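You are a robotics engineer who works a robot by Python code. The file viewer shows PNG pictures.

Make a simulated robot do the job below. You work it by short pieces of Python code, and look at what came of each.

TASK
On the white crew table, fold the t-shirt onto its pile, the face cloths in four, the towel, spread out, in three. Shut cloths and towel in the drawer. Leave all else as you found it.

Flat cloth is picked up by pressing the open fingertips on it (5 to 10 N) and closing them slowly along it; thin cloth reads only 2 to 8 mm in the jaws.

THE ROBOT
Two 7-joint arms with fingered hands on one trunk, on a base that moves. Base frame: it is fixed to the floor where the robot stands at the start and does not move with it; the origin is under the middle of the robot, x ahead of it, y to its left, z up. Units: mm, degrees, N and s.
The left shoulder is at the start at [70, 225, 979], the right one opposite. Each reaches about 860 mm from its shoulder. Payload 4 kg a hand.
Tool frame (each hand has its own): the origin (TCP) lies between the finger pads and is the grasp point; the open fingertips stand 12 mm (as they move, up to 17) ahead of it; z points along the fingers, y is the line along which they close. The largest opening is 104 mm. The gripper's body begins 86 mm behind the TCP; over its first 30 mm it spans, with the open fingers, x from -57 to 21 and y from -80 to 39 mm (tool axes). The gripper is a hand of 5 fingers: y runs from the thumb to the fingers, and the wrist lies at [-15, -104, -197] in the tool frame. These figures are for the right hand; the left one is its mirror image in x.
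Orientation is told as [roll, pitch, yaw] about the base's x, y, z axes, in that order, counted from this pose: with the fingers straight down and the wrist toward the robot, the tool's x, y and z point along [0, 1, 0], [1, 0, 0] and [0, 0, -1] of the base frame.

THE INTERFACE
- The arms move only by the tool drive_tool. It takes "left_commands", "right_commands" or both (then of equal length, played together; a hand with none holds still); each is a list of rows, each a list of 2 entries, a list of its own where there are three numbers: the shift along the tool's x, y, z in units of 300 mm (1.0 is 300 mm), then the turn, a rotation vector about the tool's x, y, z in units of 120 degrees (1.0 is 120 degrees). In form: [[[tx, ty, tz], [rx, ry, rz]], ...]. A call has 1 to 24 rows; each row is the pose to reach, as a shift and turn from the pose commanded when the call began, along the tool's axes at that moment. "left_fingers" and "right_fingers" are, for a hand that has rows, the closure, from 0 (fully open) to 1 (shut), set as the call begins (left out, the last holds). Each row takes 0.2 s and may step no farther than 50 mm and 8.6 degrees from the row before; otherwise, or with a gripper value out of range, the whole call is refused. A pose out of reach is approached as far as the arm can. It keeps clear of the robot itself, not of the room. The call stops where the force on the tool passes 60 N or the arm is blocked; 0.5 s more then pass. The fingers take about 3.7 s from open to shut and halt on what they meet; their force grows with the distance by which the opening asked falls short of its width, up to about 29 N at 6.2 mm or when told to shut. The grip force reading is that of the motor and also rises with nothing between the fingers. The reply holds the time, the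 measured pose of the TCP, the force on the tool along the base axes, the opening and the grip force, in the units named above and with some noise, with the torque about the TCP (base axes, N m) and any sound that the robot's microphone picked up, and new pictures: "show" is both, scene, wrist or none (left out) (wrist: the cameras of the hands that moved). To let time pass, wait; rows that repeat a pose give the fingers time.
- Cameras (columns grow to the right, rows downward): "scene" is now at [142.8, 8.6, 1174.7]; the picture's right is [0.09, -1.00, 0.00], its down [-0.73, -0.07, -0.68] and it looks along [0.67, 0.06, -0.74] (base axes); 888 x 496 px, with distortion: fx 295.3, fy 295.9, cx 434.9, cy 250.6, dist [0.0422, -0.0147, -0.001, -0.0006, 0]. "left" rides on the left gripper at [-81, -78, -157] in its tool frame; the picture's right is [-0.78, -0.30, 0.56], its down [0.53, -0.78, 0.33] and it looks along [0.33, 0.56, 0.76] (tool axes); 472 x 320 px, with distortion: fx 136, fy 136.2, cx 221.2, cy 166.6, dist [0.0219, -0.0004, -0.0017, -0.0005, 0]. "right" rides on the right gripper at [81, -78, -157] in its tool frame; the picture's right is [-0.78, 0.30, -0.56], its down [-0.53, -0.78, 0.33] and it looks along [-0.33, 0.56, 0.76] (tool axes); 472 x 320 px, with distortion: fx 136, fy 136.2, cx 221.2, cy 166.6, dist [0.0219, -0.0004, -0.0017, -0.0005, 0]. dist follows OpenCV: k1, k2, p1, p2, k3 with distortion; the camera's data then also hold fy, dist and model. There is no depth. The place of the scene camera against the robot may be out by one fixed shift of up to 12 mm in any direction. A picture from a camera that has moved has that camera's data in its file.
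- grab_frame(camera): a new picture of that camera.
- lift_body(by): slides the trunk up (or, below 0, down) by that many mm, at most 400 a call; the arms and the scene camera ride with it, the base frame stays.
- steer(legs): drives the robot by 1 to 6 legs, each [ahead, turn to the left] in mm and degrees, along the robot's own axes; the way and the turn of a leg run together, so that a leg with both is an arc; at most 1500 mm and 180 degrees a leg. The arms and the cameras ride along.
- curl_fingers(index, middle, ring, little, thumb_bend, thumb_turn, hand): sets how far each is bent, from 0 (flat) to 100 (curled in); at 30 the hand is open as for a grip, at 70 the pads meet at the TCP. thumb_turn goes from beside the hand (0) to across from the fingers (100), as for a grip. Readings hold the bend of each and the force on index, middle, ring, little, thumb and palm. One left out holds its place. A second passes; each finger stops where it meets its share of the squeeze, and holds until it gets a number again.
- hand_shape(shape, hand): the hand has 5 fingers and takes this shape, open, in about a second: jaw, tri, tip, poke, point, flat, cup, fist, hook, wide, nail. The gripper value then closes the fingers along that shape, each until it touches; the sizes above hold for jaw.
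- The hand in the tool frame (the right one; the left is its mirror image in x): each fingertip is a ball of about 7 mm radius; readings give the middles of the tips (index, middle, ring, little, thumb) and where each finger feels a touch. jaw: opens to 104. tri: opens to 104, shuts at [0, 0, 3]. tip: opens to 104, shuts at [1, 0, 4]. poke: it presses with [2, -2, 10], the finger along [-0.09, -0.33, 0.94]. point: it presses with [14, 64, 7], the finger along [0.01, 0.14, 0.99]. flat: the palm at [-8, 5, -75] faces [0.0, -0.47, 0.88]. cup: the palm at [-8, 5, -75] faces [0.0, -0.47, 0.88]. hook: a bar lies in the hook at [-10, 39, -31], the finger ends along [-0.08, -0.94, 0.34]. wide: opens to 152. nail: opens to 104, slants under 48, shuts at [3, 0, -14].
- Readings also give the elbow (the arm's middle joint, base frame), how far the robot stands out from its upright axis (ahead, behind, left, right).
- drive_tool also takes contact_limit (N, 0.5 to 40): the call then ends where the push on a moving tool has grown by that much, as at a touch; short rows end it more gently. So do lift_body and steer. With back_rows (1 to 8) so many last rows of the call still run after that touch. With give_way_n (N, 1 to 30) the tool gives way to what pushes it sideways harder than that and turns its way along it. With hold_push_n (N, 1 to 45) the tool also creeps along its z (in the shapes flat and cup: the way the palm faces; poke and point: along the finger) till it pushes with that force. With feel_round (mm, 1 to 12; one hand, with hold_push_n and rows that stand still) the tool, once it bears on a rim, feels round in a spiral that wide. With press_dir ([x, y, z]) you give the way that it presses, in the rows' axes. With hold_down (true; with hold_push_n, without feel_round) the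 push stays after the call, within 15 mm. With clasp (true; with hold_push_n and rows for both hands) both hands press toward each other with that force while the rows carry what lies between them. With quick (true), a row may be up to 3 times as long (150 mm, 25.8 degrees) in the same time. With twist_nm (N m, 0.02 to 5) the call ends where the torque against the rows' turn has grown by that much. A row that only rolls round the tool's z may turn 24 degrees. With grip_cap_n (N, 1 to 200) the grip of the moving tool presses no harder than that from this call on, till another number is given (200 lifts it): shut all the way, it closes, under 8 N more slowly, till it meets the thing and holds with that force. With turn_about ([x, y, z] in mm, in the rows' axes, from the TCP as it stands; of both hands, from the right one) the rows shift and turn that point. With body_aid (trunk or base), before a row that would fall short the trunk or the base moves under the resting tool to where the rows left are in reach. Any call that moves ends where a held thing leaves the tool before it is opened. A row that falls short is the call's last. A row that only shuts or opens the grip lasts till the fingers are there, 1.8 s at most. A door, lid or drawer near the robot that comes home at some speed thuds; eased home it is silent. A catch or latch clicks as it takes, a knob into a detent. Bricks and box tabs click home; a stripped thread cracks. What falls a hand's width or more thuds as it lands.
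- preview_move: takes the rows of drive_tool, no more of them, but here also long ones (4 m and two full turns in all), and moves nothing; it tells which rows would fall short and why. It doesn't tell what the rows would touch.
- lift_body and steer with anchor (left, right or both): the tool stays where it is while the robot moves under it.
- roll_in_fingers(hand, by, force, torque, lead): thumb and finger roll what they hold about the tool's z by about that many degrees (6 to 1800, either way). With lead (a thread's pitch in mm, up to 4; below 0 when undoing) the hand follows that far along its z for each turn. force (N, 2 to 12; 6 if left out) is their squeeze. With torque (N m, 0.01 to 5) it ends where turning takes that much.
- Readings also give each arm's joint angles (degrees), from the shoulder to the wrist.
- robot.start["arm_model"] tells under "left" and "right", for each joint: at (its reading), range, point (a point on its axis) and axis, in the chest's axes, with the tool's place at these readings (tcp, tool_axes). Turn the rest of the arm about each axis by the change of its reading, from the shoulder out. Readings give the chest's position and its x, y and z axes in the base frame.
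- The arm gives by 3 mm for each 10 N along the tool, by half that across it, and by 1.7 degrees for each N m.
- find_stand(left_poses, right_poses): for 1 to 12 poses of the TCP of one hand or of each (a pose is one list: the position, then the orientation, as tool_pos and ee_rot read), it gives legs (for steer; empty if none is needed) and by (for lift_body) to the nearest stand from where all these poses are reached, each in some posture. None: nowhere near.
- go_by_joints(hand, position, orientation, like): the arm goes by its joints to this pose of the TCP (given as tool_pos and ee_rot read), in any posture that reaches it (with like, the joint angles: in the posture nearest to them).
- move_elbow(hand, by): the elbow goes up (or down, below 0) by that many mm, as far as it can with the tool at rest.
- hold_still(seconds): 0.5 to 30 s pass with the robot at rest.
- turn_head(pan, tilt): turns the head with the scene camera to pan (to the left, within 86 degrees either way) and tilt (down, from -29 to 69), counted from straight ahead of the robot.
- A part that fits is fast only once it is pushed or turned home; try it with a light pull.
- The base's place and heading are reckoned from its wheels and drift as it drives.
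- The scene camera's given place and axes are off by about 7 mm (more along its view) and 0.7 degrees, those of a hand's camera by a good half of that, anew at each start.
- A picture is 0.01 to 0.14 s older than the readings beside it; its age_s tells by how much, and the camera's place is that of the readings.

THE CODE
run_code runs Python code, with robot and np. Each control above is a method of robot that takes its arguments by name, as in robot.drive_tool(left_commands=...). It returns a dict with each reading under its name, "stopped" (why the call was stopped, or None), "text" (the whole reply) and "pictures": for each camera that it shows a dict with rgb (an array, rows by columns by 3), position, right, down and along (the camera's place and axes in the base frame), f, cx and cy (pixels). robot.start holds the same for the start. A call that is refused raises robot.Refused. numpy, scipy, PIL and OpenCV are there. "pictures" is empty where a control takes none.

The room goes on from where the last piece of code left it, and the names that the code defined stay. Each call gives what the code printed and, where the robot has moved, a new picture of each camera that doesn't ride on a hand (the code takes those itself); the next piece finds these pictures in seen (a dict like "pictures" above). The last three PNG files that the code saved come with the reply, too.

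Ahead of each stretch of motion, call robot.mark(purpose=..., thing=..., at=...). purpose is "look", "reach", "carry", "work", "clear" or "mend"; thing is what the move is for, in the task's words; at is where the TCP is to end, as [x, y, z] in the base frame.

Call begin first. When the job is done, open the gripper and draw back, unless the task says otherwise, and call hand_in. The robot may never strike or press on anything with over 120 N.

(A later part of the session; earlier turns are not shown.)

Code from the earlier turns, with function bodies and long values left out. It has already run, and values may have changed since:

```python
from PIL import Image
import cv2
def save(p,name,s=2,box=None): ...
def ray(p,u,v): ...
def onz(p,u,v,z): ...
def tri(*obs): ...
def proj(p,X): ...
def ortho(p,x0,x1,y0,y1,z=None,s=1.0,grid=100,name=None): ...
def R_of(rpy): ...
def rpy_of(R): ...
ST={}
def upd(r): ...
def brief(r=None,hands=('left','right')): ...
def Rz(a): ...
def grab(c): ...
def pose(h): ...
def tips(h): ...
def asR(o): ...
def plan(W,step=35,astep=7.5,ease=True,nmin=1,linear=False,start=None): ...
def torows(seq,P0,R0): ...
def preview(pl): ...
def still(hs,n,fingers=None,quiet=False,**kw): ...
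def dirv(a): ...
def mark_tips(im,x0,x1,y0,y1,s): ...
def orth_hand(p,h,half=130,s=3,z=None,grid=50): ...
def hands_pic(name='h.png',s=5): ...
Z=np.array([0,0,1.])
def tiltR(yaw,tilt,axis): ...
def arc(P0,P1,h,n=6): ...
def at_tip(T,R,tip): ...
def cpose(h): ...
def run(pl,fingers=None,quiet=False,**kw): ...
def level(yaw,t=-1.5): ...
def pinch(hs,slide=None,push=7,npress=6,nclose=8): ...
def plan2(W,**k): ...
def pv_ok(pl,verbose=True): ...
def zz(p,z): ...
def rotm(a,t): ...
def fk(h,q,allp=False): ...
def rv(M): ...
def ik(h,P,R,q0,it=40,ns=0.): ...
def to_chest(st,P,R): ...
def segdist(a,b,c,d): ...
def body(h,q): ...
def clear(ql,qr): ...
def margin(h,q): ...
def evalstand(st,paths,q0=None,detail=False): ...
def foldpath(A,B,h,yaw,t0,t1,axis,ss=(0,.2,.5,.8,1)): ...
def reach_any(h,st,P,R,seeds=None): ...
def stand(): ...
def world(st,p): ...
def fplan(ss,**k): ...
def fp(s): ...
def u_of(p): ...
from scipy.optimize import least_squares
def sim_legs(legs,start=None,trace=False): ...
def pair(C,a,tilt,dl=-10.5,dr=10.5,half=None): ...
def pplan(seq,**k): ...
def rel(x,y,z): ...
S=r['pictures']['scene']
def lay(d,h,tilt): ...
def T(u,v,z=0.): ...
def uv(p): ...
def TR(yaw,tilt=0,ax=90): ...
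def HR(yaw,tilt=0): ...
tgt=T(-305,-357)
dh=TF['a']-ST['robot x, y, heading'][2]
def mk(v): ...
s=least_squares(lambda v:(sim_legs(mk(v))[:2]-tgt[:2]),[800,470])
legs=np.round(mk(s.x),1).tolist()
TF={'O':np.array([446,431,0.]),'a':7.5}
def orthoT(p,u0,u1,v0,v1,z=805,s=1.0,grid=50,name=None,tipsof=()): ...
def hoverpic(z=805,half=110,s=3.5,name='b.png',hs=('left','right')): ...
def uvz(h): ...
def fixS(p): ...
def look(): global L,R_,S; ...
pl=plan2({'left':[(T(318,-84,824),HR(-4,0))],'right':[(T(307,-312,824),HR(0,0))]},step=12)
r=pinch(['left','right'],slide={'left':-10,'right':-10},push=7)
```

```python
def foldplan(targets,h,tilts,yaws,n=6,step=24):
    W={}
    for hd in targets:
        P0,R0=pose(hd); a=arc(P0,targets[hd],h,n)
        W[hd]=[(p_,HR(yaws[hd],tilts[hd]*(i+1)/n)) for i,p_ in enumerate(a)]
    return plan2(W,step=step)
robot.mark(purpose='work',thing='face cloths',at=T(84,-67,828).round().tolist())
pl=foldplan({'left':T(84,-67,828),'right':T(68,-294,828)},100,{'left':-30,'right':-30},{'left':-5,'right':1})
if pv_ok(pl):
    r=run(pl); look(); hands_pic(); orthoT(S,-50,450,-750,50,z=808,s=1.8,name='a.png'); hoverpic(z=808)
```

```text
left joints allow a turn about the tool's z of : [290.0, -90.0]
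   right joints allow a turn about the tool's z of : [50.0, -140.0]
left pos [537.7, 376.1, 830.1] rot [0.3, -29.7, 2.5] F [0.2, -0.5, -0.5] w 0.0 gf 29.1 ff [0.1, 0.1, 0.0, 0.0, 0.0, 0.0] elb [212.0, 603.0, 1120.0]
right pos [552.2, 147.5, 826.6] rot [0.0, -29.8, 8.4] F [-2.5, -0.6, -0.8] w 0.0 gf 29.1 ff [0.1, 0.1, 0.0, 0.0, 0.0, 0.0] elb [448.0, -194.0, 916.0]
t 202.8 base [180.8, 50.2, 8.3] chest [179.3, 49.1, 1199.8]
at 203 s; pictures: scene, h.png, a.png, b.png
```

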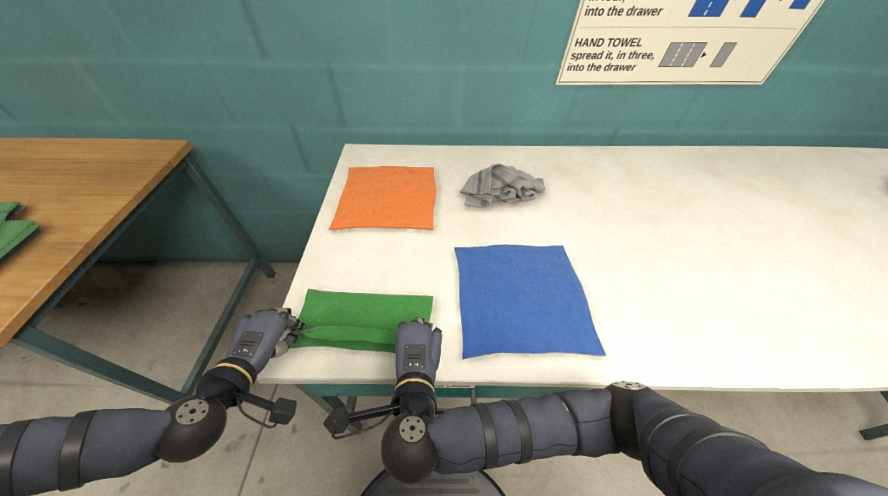

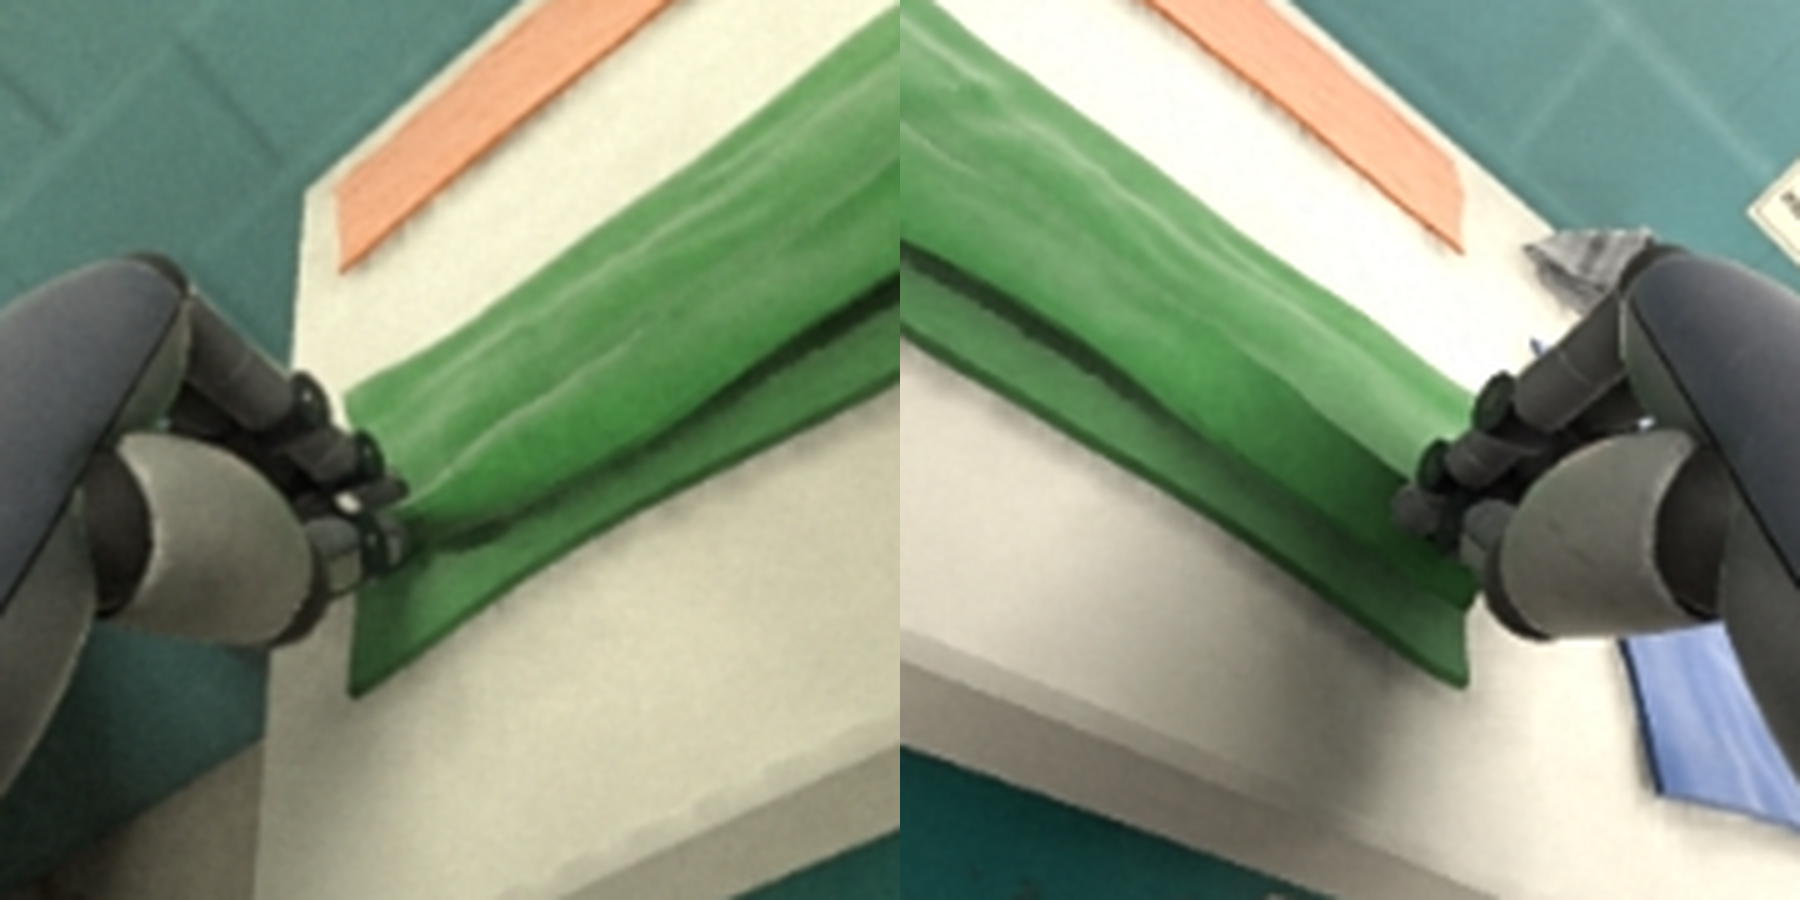

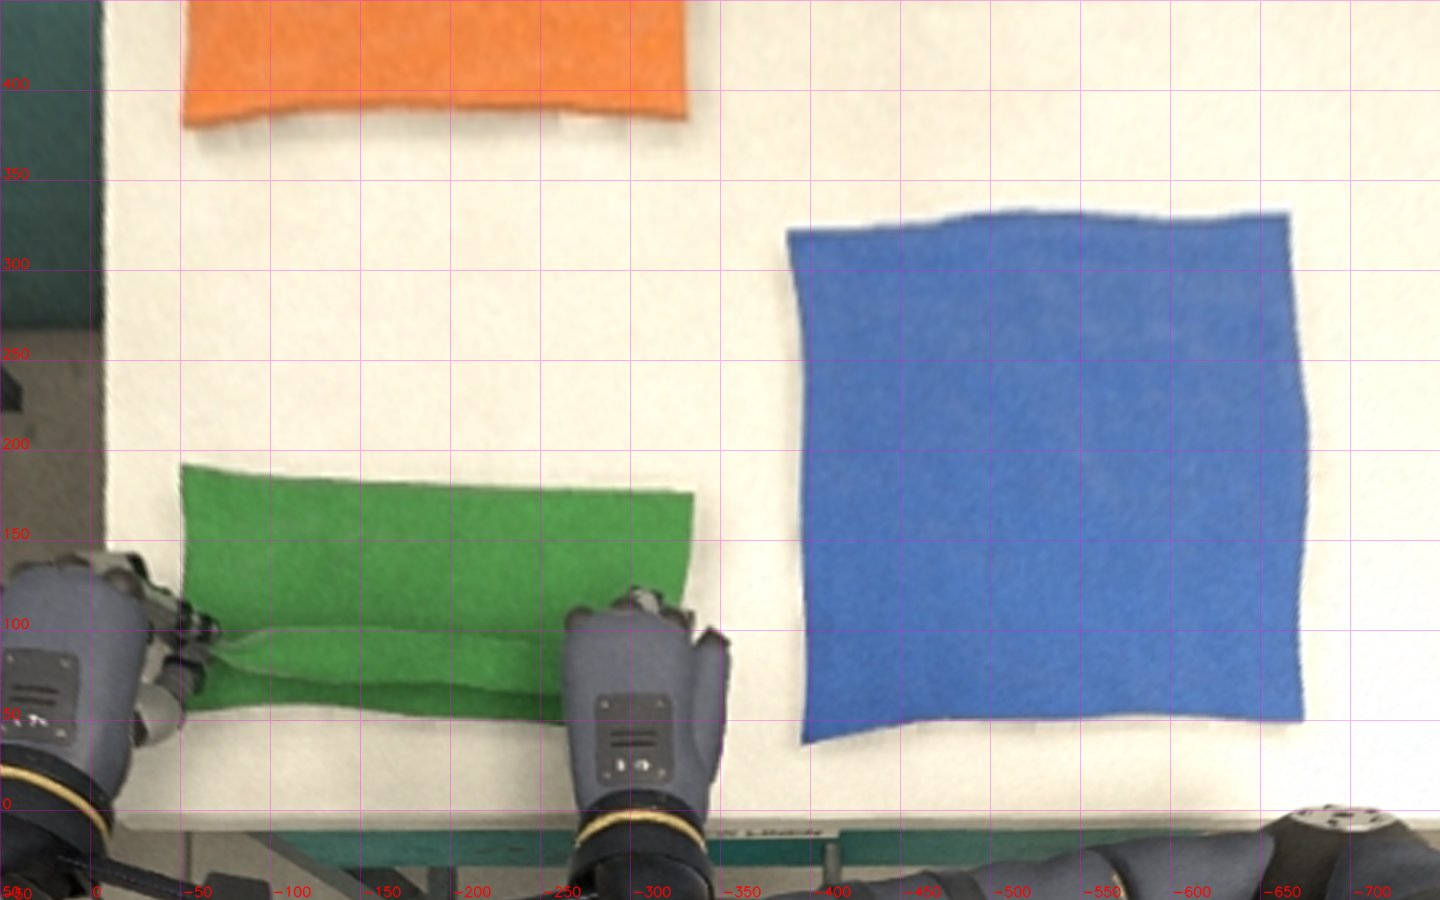

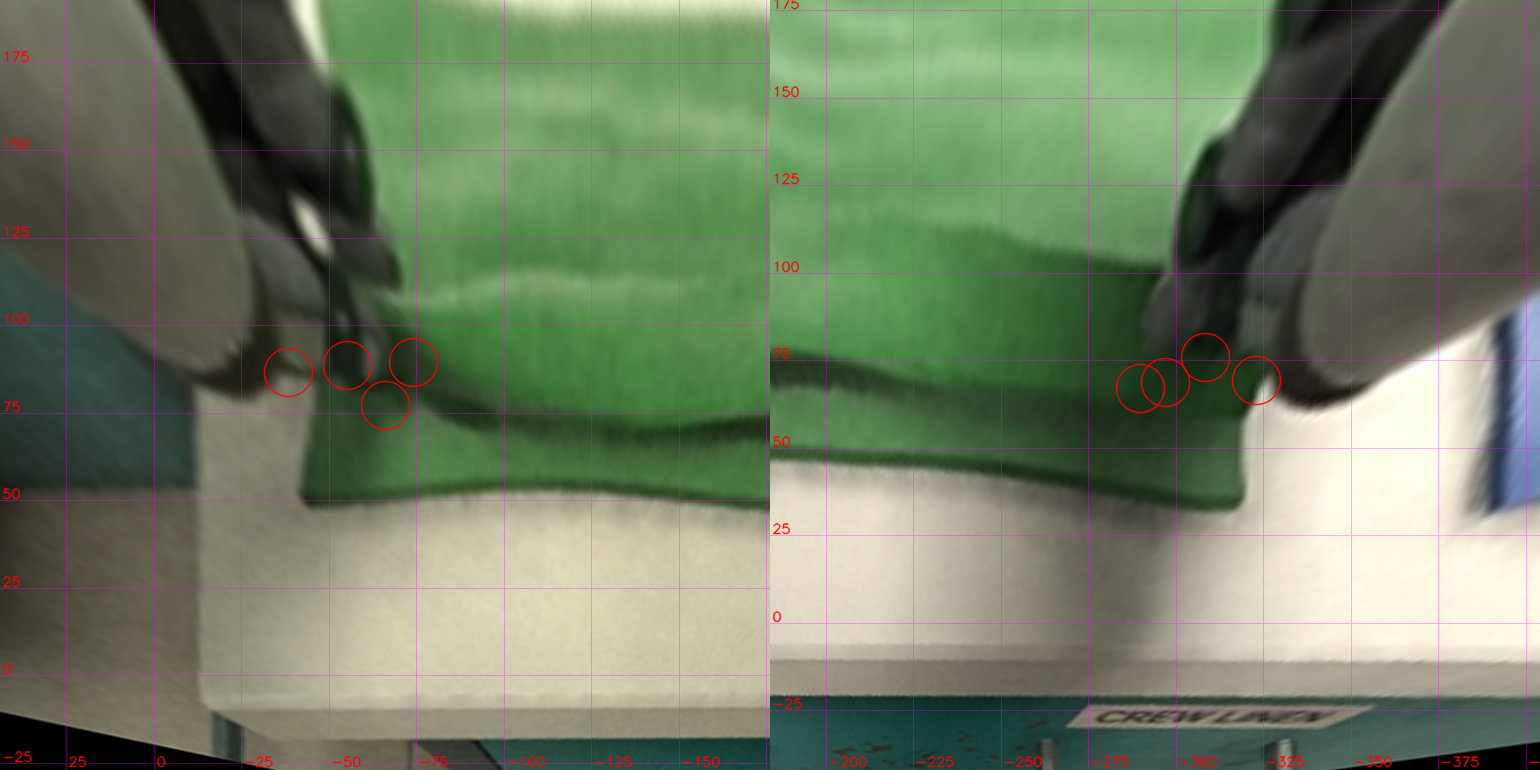

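```python
UU=dirv(TF['a']); VV=dirv(TF['a']+90)
robot.mark(purpose='clear',thing='face cloths',at=T(60,-67,835).round().tolist())
PL1,_=pose('left');PR1,_=pose('right')
pl=plan2({'left':[(PL1-16*UU+1*Z,HR(-5,-6))],'right':[(PR1-16*UU+3*Z,HR(1,-6))]},step=4,astep=4,ease=False,nmin=7)
if pv_ok(pl):
    r=run(pl,fingers={'left':.6,'right':.6}); look(); hands_pic(); orthoT(S,-50,300,-450,50,z=808,s=2.5,name='a.png')
```

```text
left joints allow a turn about the tool's z of : [30.0, -100.0]
   right joints allow a turn about the tool's z of : [30.0, -280.0]
left pos [522.4, 374.1, 830.9] rot [-0.3, -5.7, 2.3] F [0.4, -0.4, -1.3] w 42.6 gf 0.1 ff [0.0, 0.1, 0.1, 0.0, 0.0, 0.1] elb [221.0, 607.0, 1142.0]
right pos [536.1, 145.0, 829.1] rot [0.0, -6.1, 8.9] F [-0.5, 0.2, -0.5] w 41.2 gf 0.1 ff [0.1, 0.0, 0.0, 0.0, 0.0, 0.0] elb [450.0, -182.0, 916.0]
t 204.7 base [180.8, 50.2, 8.3] chest [179.2, 49.0, 1199.5]
at 205 s; pictures: scene, h.png, a.png
```

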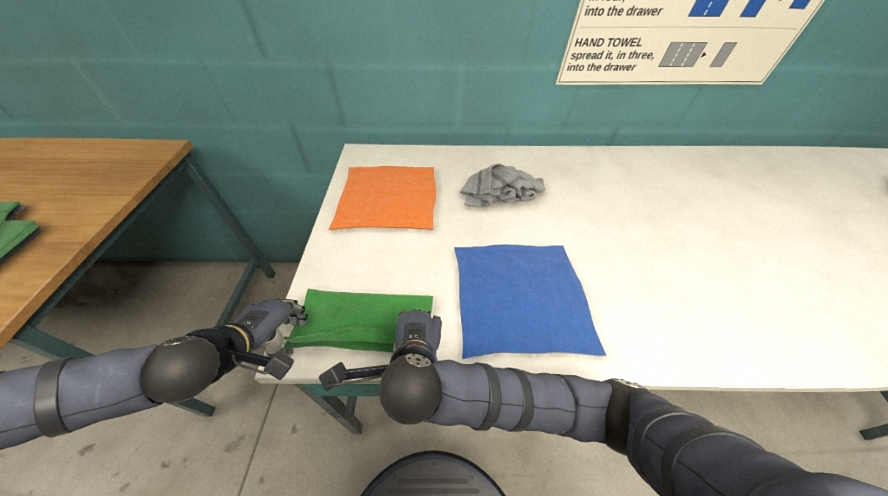

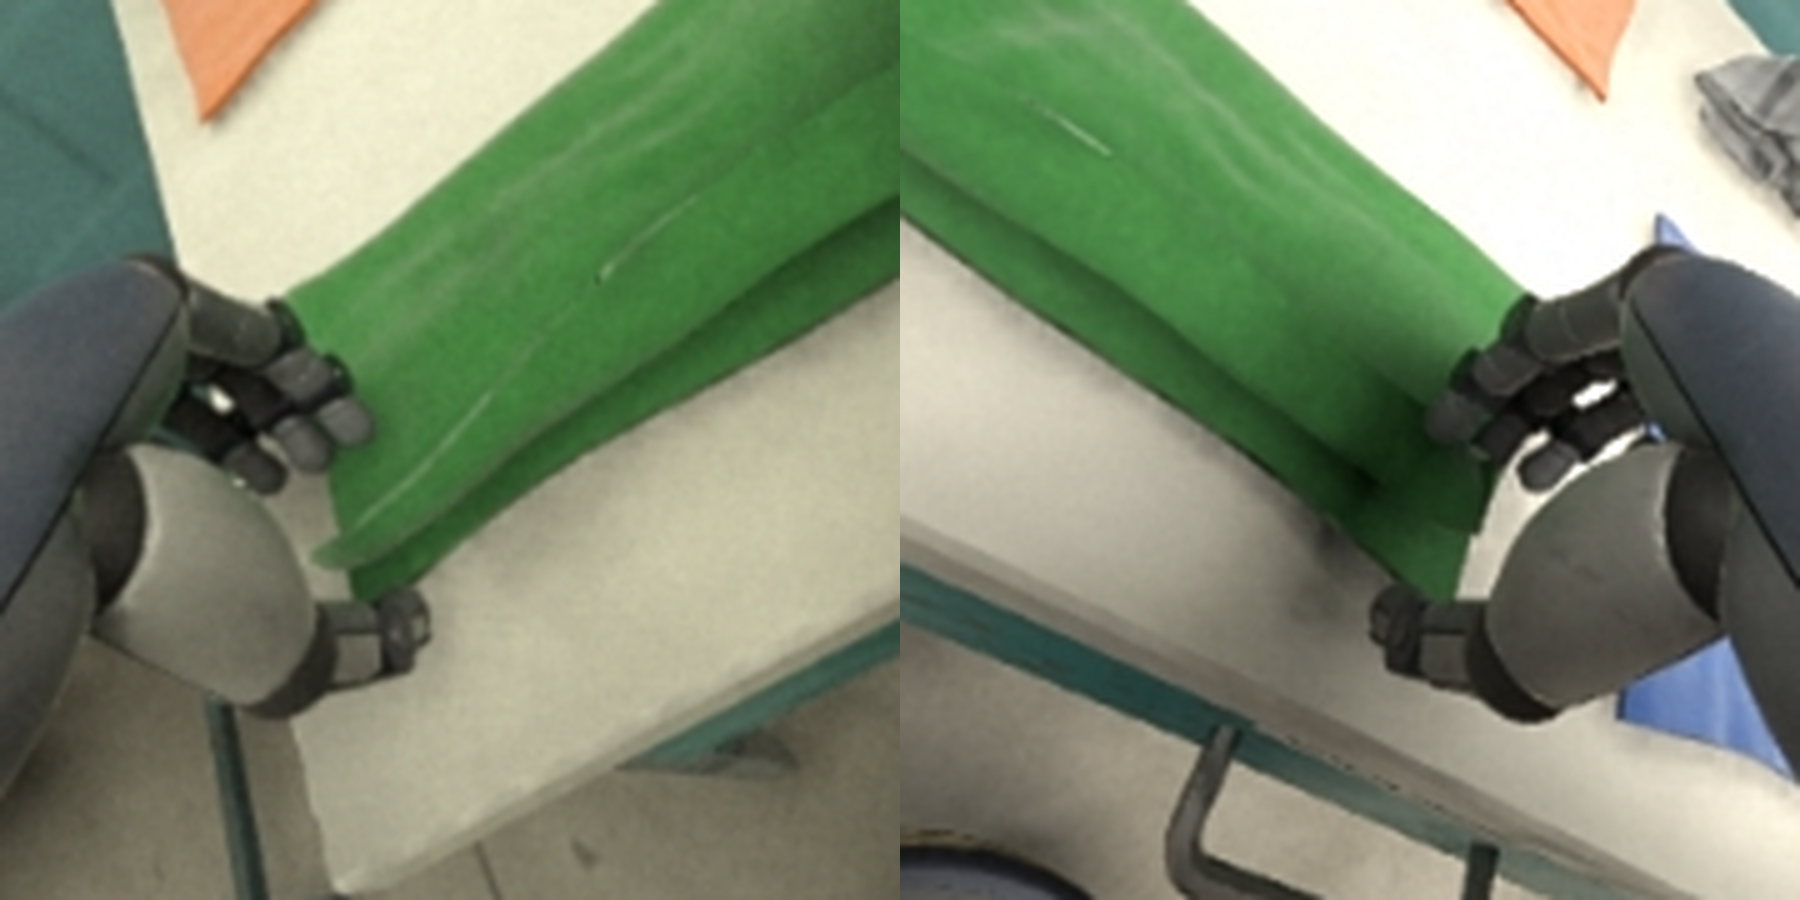

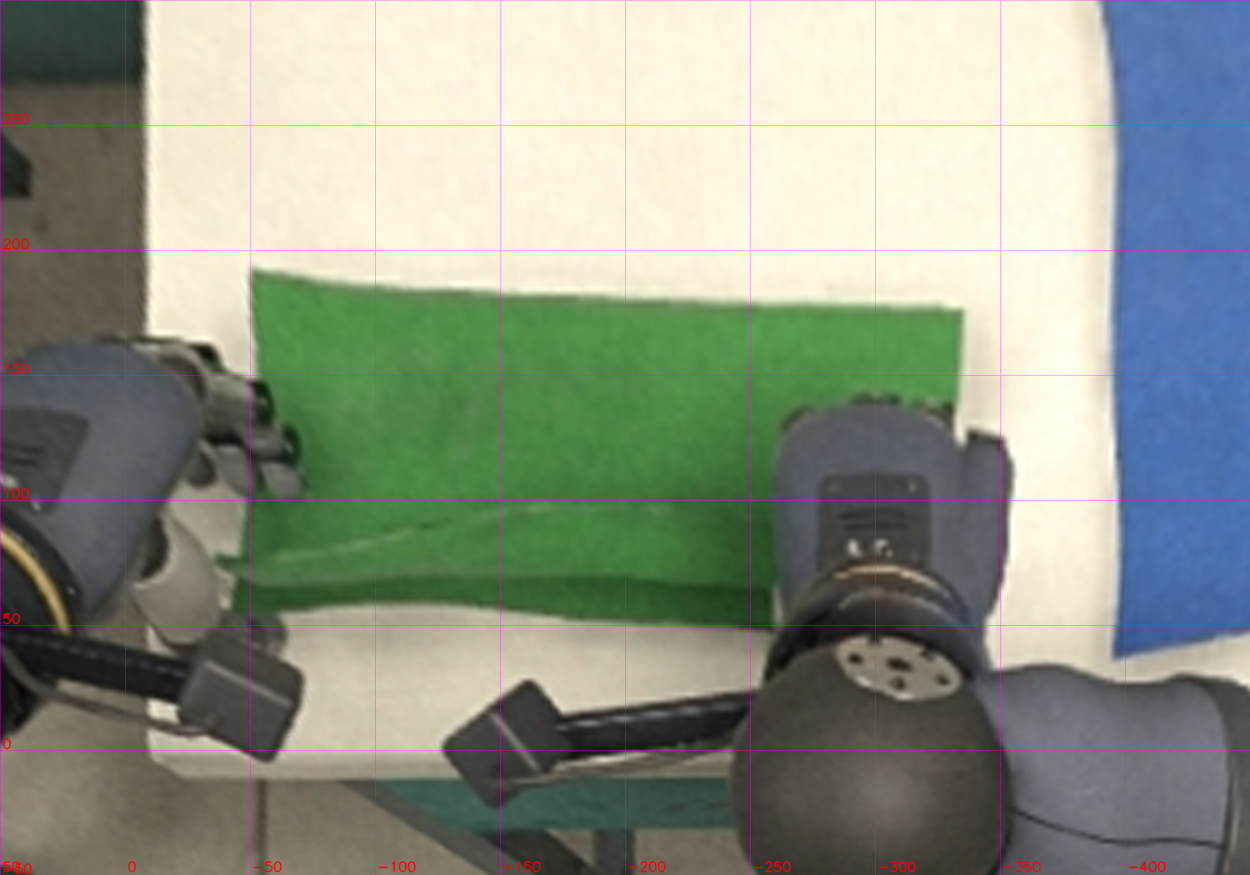

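```python
fing={'left':np.array([2.6,28,4.4]),'right':np.array([-2.6,28,4.4])}
RL=HR(-5,10); RR=HR(1,10)
W={'left':[at_tip(T(108,-78,836),HR(-5,2),fing['left']),at_tip(T(112,-92,820),RL,fing['left']),at_tip(T(80,-92,820),RL,fing['left']),at_tip(T(42,-92,821),RL,fing['left']),at_tip(T(36,-92,860),RL,fing['left'])],
   'right':[at_tip(T(100,-290,842),HR(1,2),fing['right']),at_tip(T(116,-280,821),RR,fing['right']),at_tip(T(75,-280,820),RR,fing['right']),at_tip(T(32,-280,821),RR,fing['right']),at_tip(T(28,-280,860),RR,fing['right'])]}
pl=plan2(W,step=16)
robot.mark(purpose='work',thing='face cloths',at=W['left'][-1][0].round().tolist())
if pv_ok(pl):
    r=run(pl); look(); hands_pic(); orthoT(S,-50,300,-450,50,z=808,s=2.5,name='a.png'); hoverpic(z=808,half=150,s=2.5)
```

```text
PREVIEW: left hand would fall short: row 12, 13 (row 12: joint 4 at its end (1 is at the shoulder); short by 7.0 mm and 0.0 degrees; the last pose is in reach with the trunk moved by 50.0 mm; with body_aid the robot looks for a place from which the rows are in reach)
at 205 s; pictures: scene
```

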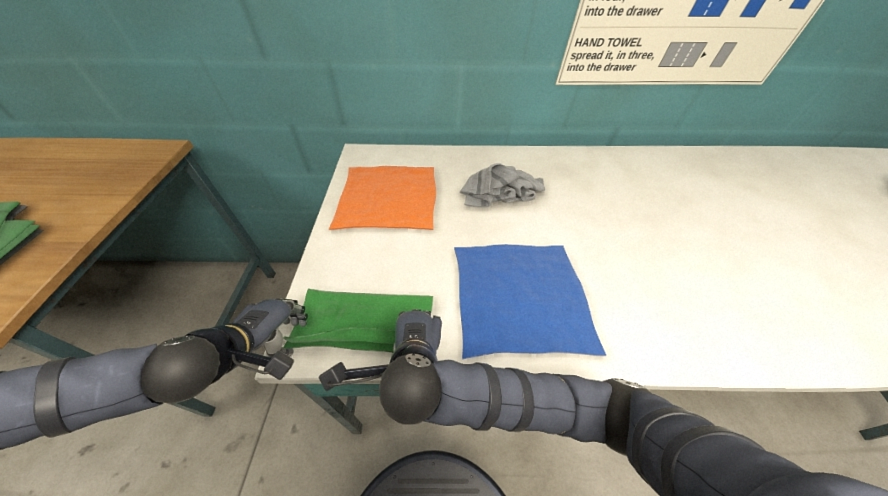

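```python
W['left'][3]=at_tip(T(42,-92,821),HR(-5,16),fing['left']); W['left'][4]=at_tip(T(42,-92,860),HR(-12,22),fing['left'])
pl=plan2(W,step=16)
if pv_ok(pl):
    r=run(pl); look(); hands_pic(); orthoT(S,-50,300,-450,50,z=808,s=2.5,name='a.png'); hoverpic(z=808,half=150,s=2.5)
```

```text
left joints allow a turn about the tool's z of : [230.0, -110.0]
   right joints allow a turn about the tool's z of : [60.0, -270.0]
left pos [474.9, 344.7, 874.6] rot [0.4, 21.7, -4.0] F [0.0, -0.3, 0.8] w 42.6 gf 0.1 ff [0.1, 0.0, 0.0, 0.0, 0.0, 0.0] elb [265.0, 604.0, 1144.0]
right pos [484.2, 156.4, 869.2] rot [0.0, 9.9, 8.4] F [0.3, 0.5, -1.7] w 41.4 gf 0.0 ff [0.1, 0.1, 0.1, 0.1, 0.0, 0.0] elb [539.0, -141.0, 994.0]
t 207.9 base [180.7, 50.2, 8.3] chest [179.7, 49.2, 1199.6]
at 208 s; pictures: scene, h.png, a.png, b.png
```

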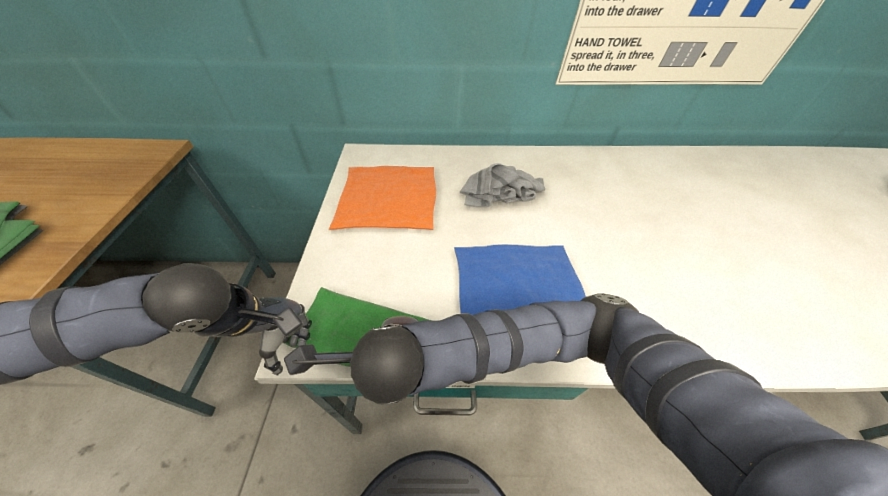

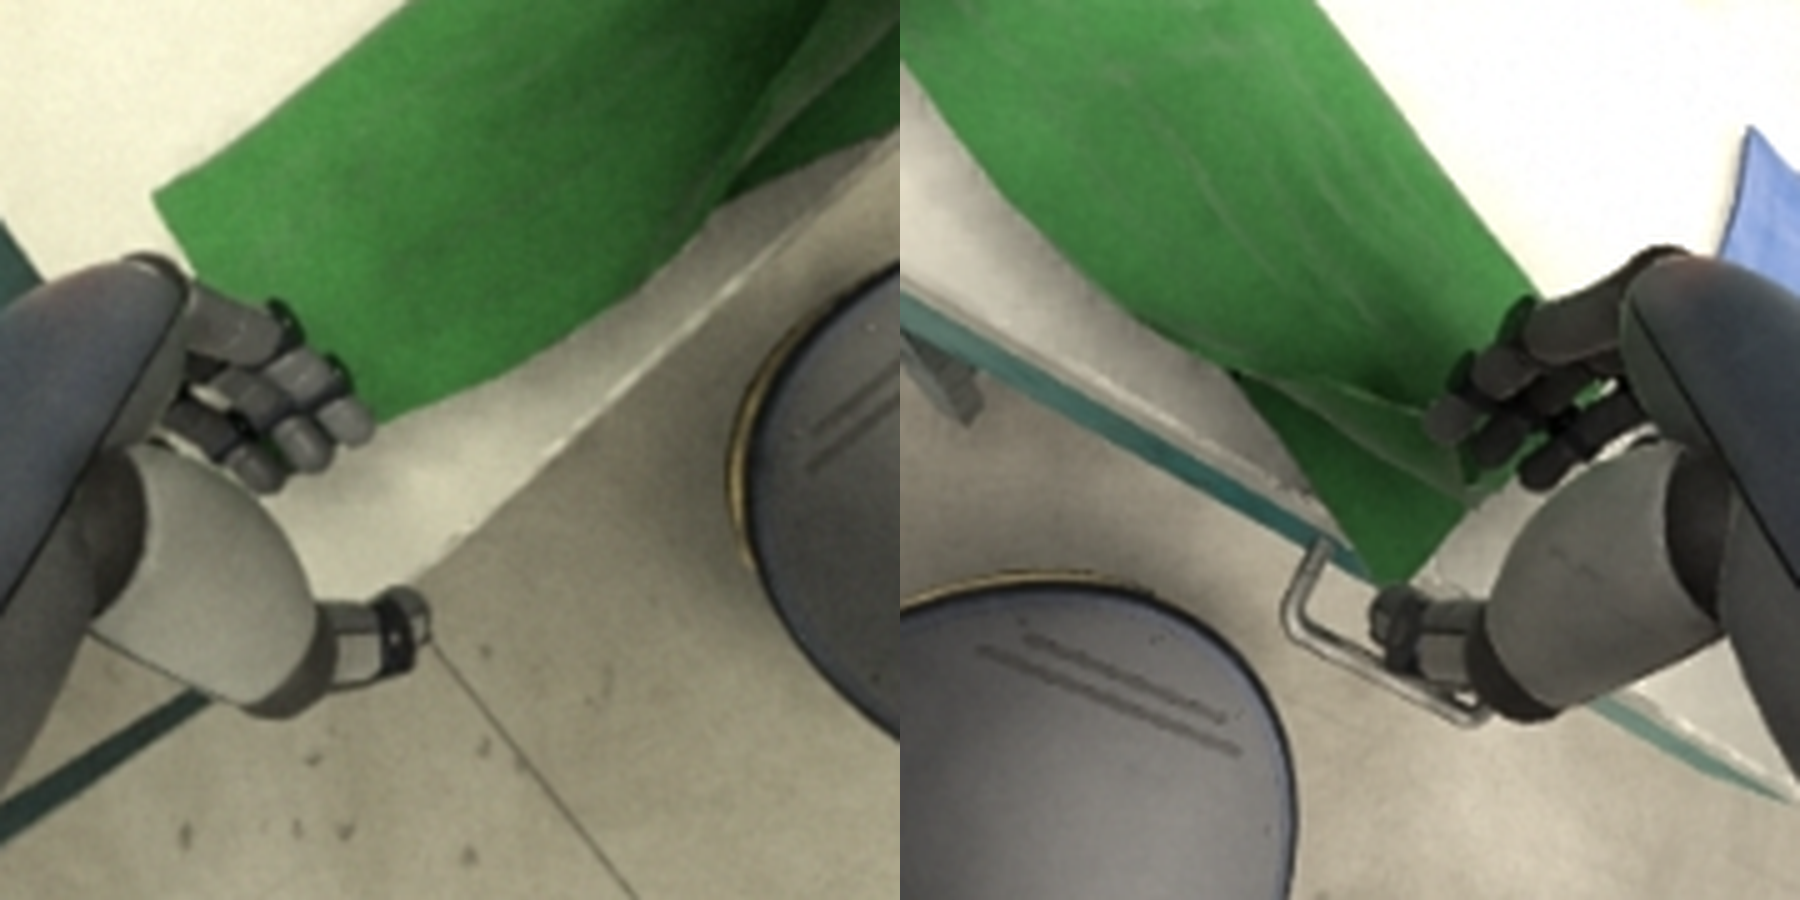

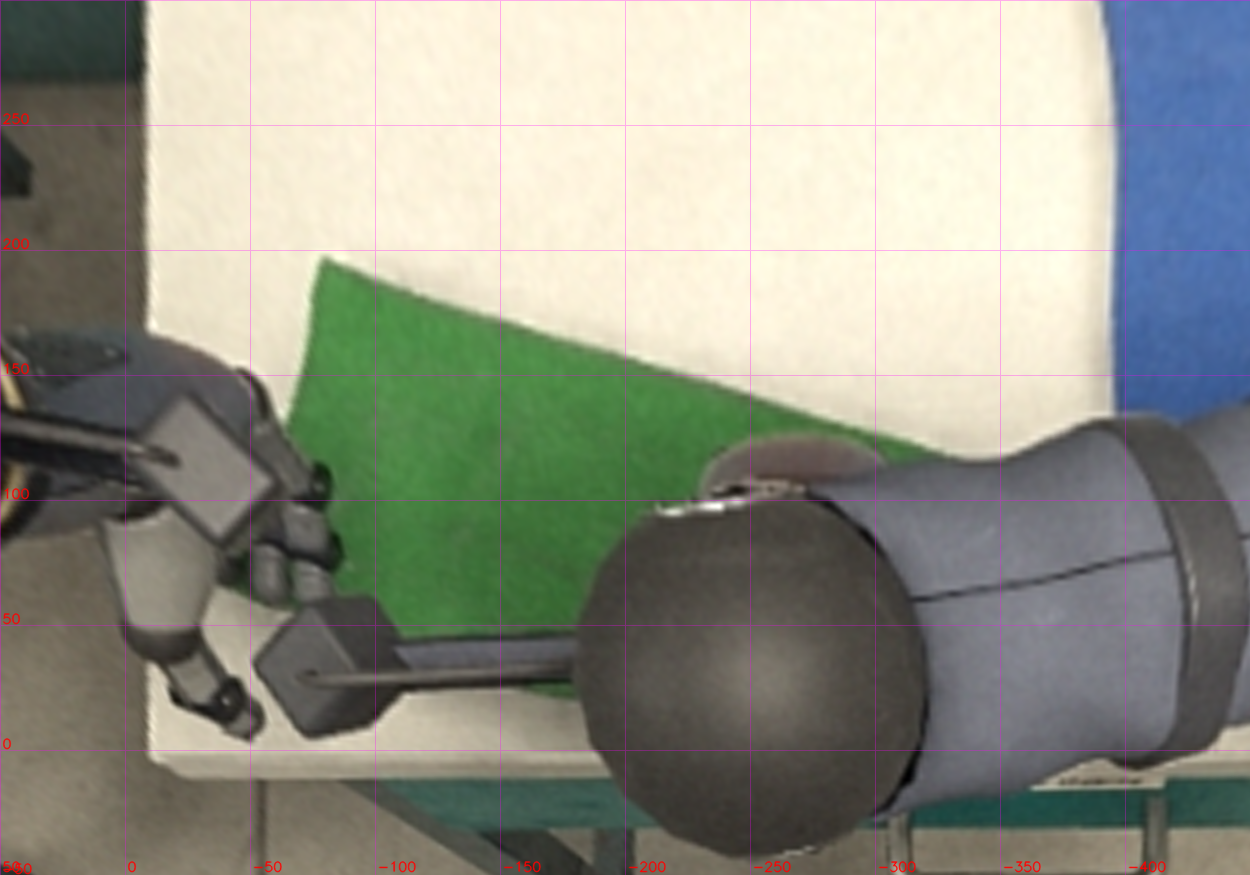

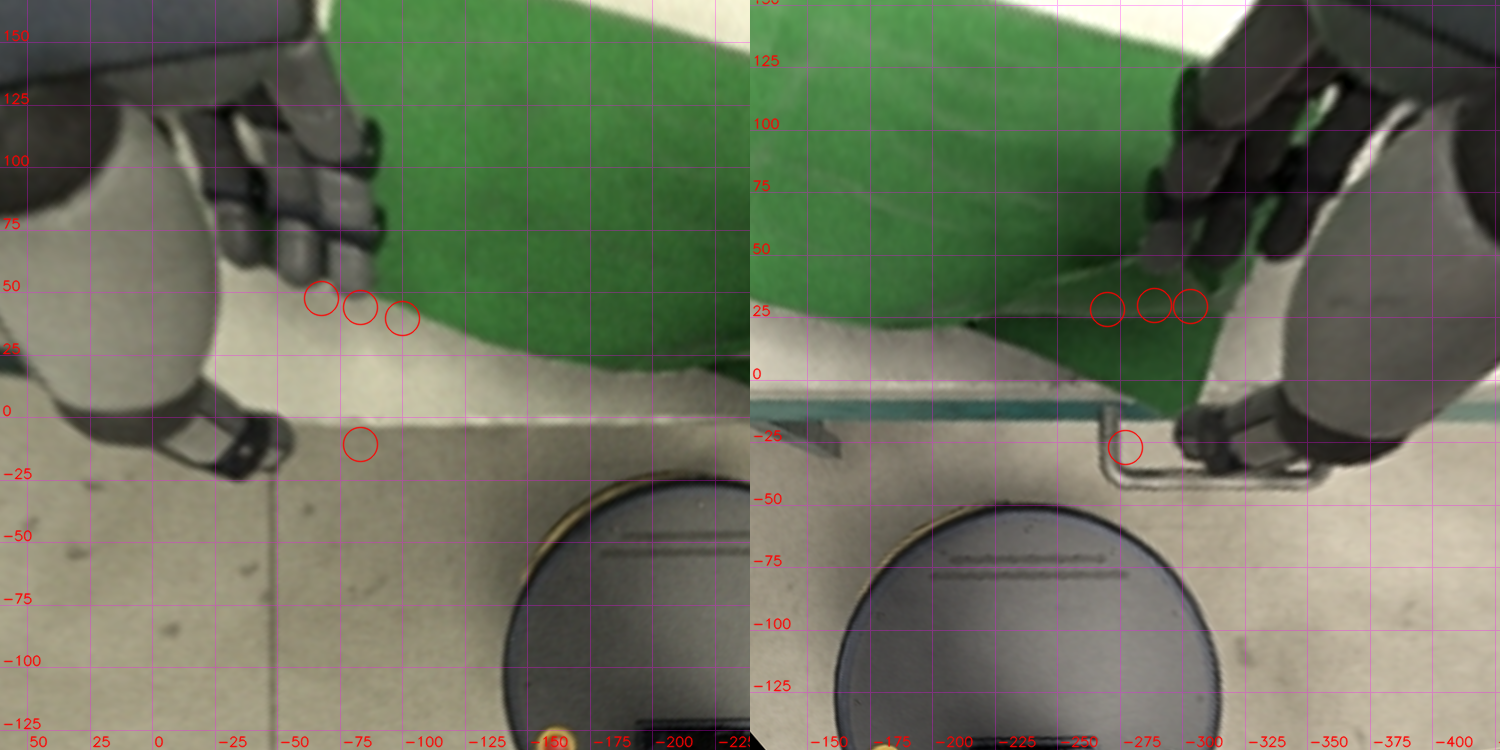

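```python
save(R_,'r.png',10,(130,110,260,230)); save(L,'l.png',6,(220,40,420,200))
```

```text
at 208 s; pictures: r.png, l.png
```

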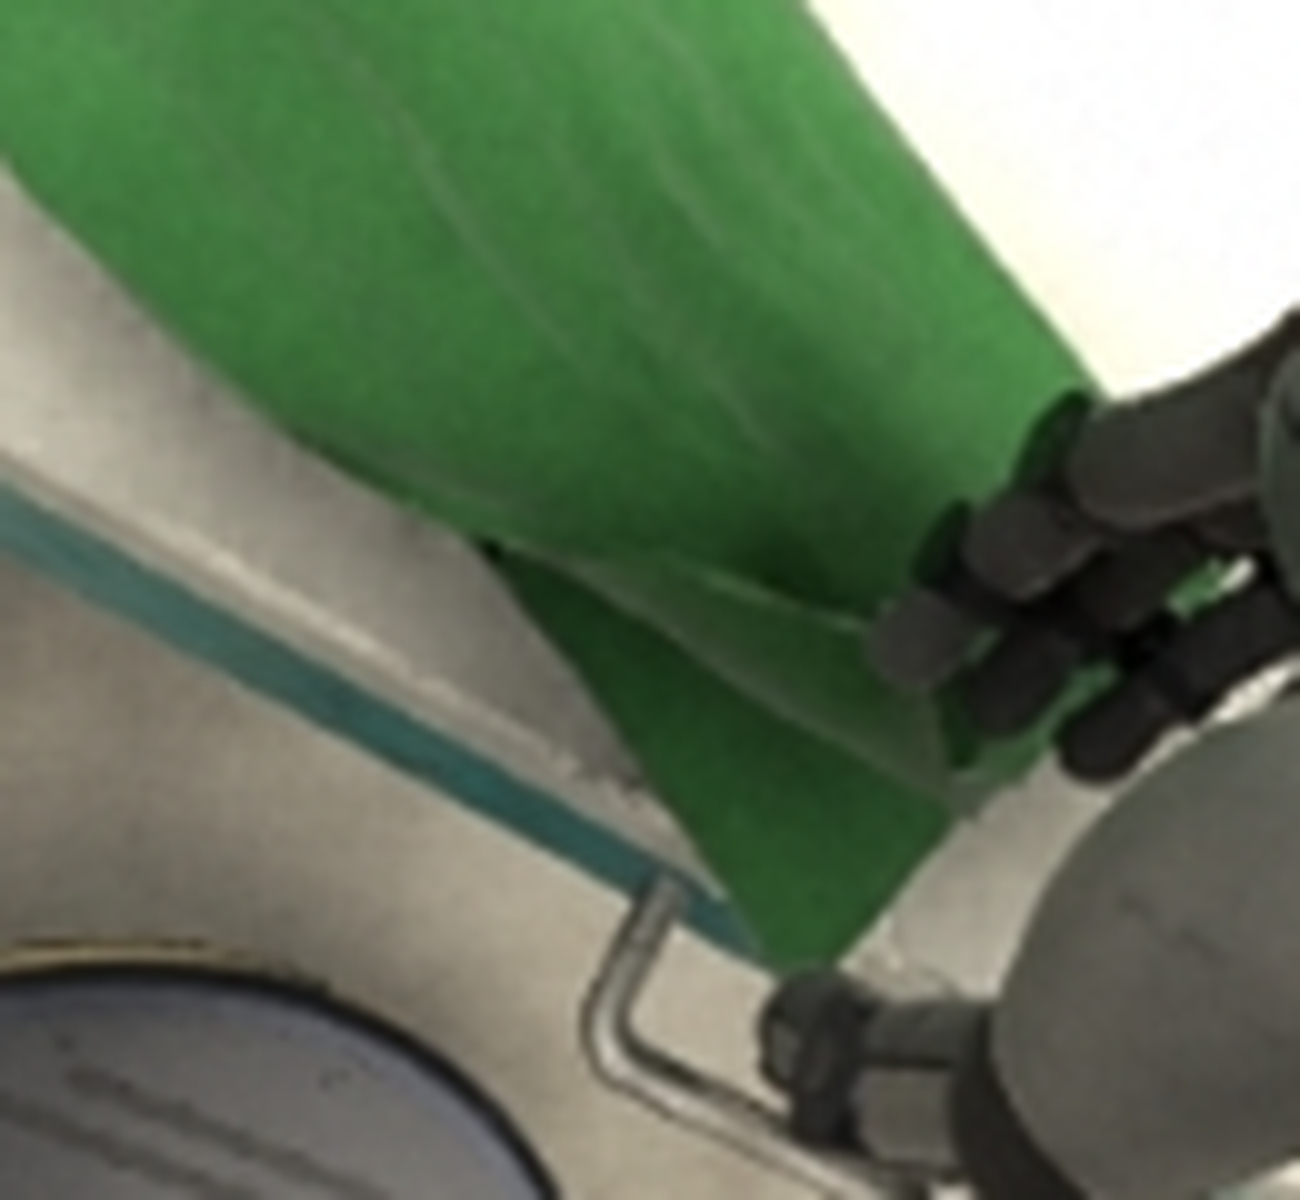

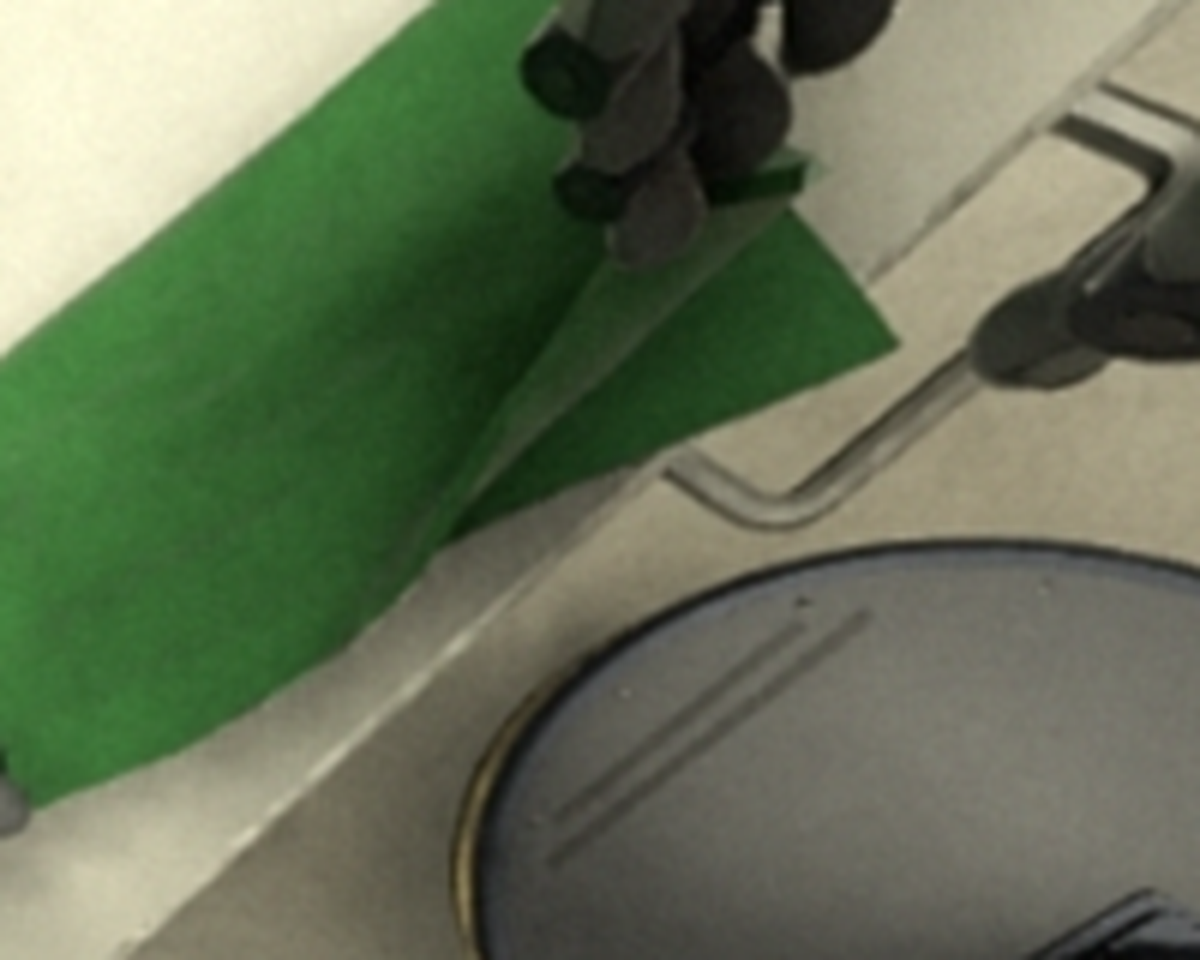

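```python
robot.mark(purpose='mend',thing='face cloths',at=T(88,-298,817).round().tolist())
pl=plan2({'right':[(T(75,-294,866),HR(-4,8)),(T(90,-298,845),HR(-6,6)),(T(90,-298,826),HR(-6,6))],
          'left':[(T(50,-60,890),HR(-30,16)),(T(80,-50,900),HR(-45,12)),(T(95,-45,905),HR(-52,10))]},step=16,astep=6,nmin=7)
if pv_ok(pl):
    r=run(pl,fingers={'right':.84},quiet=True)
    r=still(['right'],5,hold_push_n=4); print(tips('right').round())
    look(); save(R_,'r.png',8,(130,100,290,240)); save(L,'l.png',3)
```

```text
left_mean force : [-0.49, 0.3, -0.44]
   right_mean force : [0.34, 0.71, 0.5]
   right joints allow a turn about the tool's z of : [80.0, -80.0]
right pos [573.2, 147.4, 819.2] rot [0.1, 5.8, 1.4] F [0.9, 1.1, 3.1] w 15.6 gf 0.1 ff [0.0, 0.0, 0.0, 0.1, 0.1, 0.1] elb [565.0, -171.0, 1032.0]
t 211.5 base [180.8, 50.2, 8.3] chest [179.1, 49.0, 1201.0]
[[588. 154. 814.]
 [588. 137. 814.]
 [590. 121. 818.]
 [593. 105. 829.]
 [557. 147. 818.]]
at 212 s; pictures: scene, r.png, l.png
```

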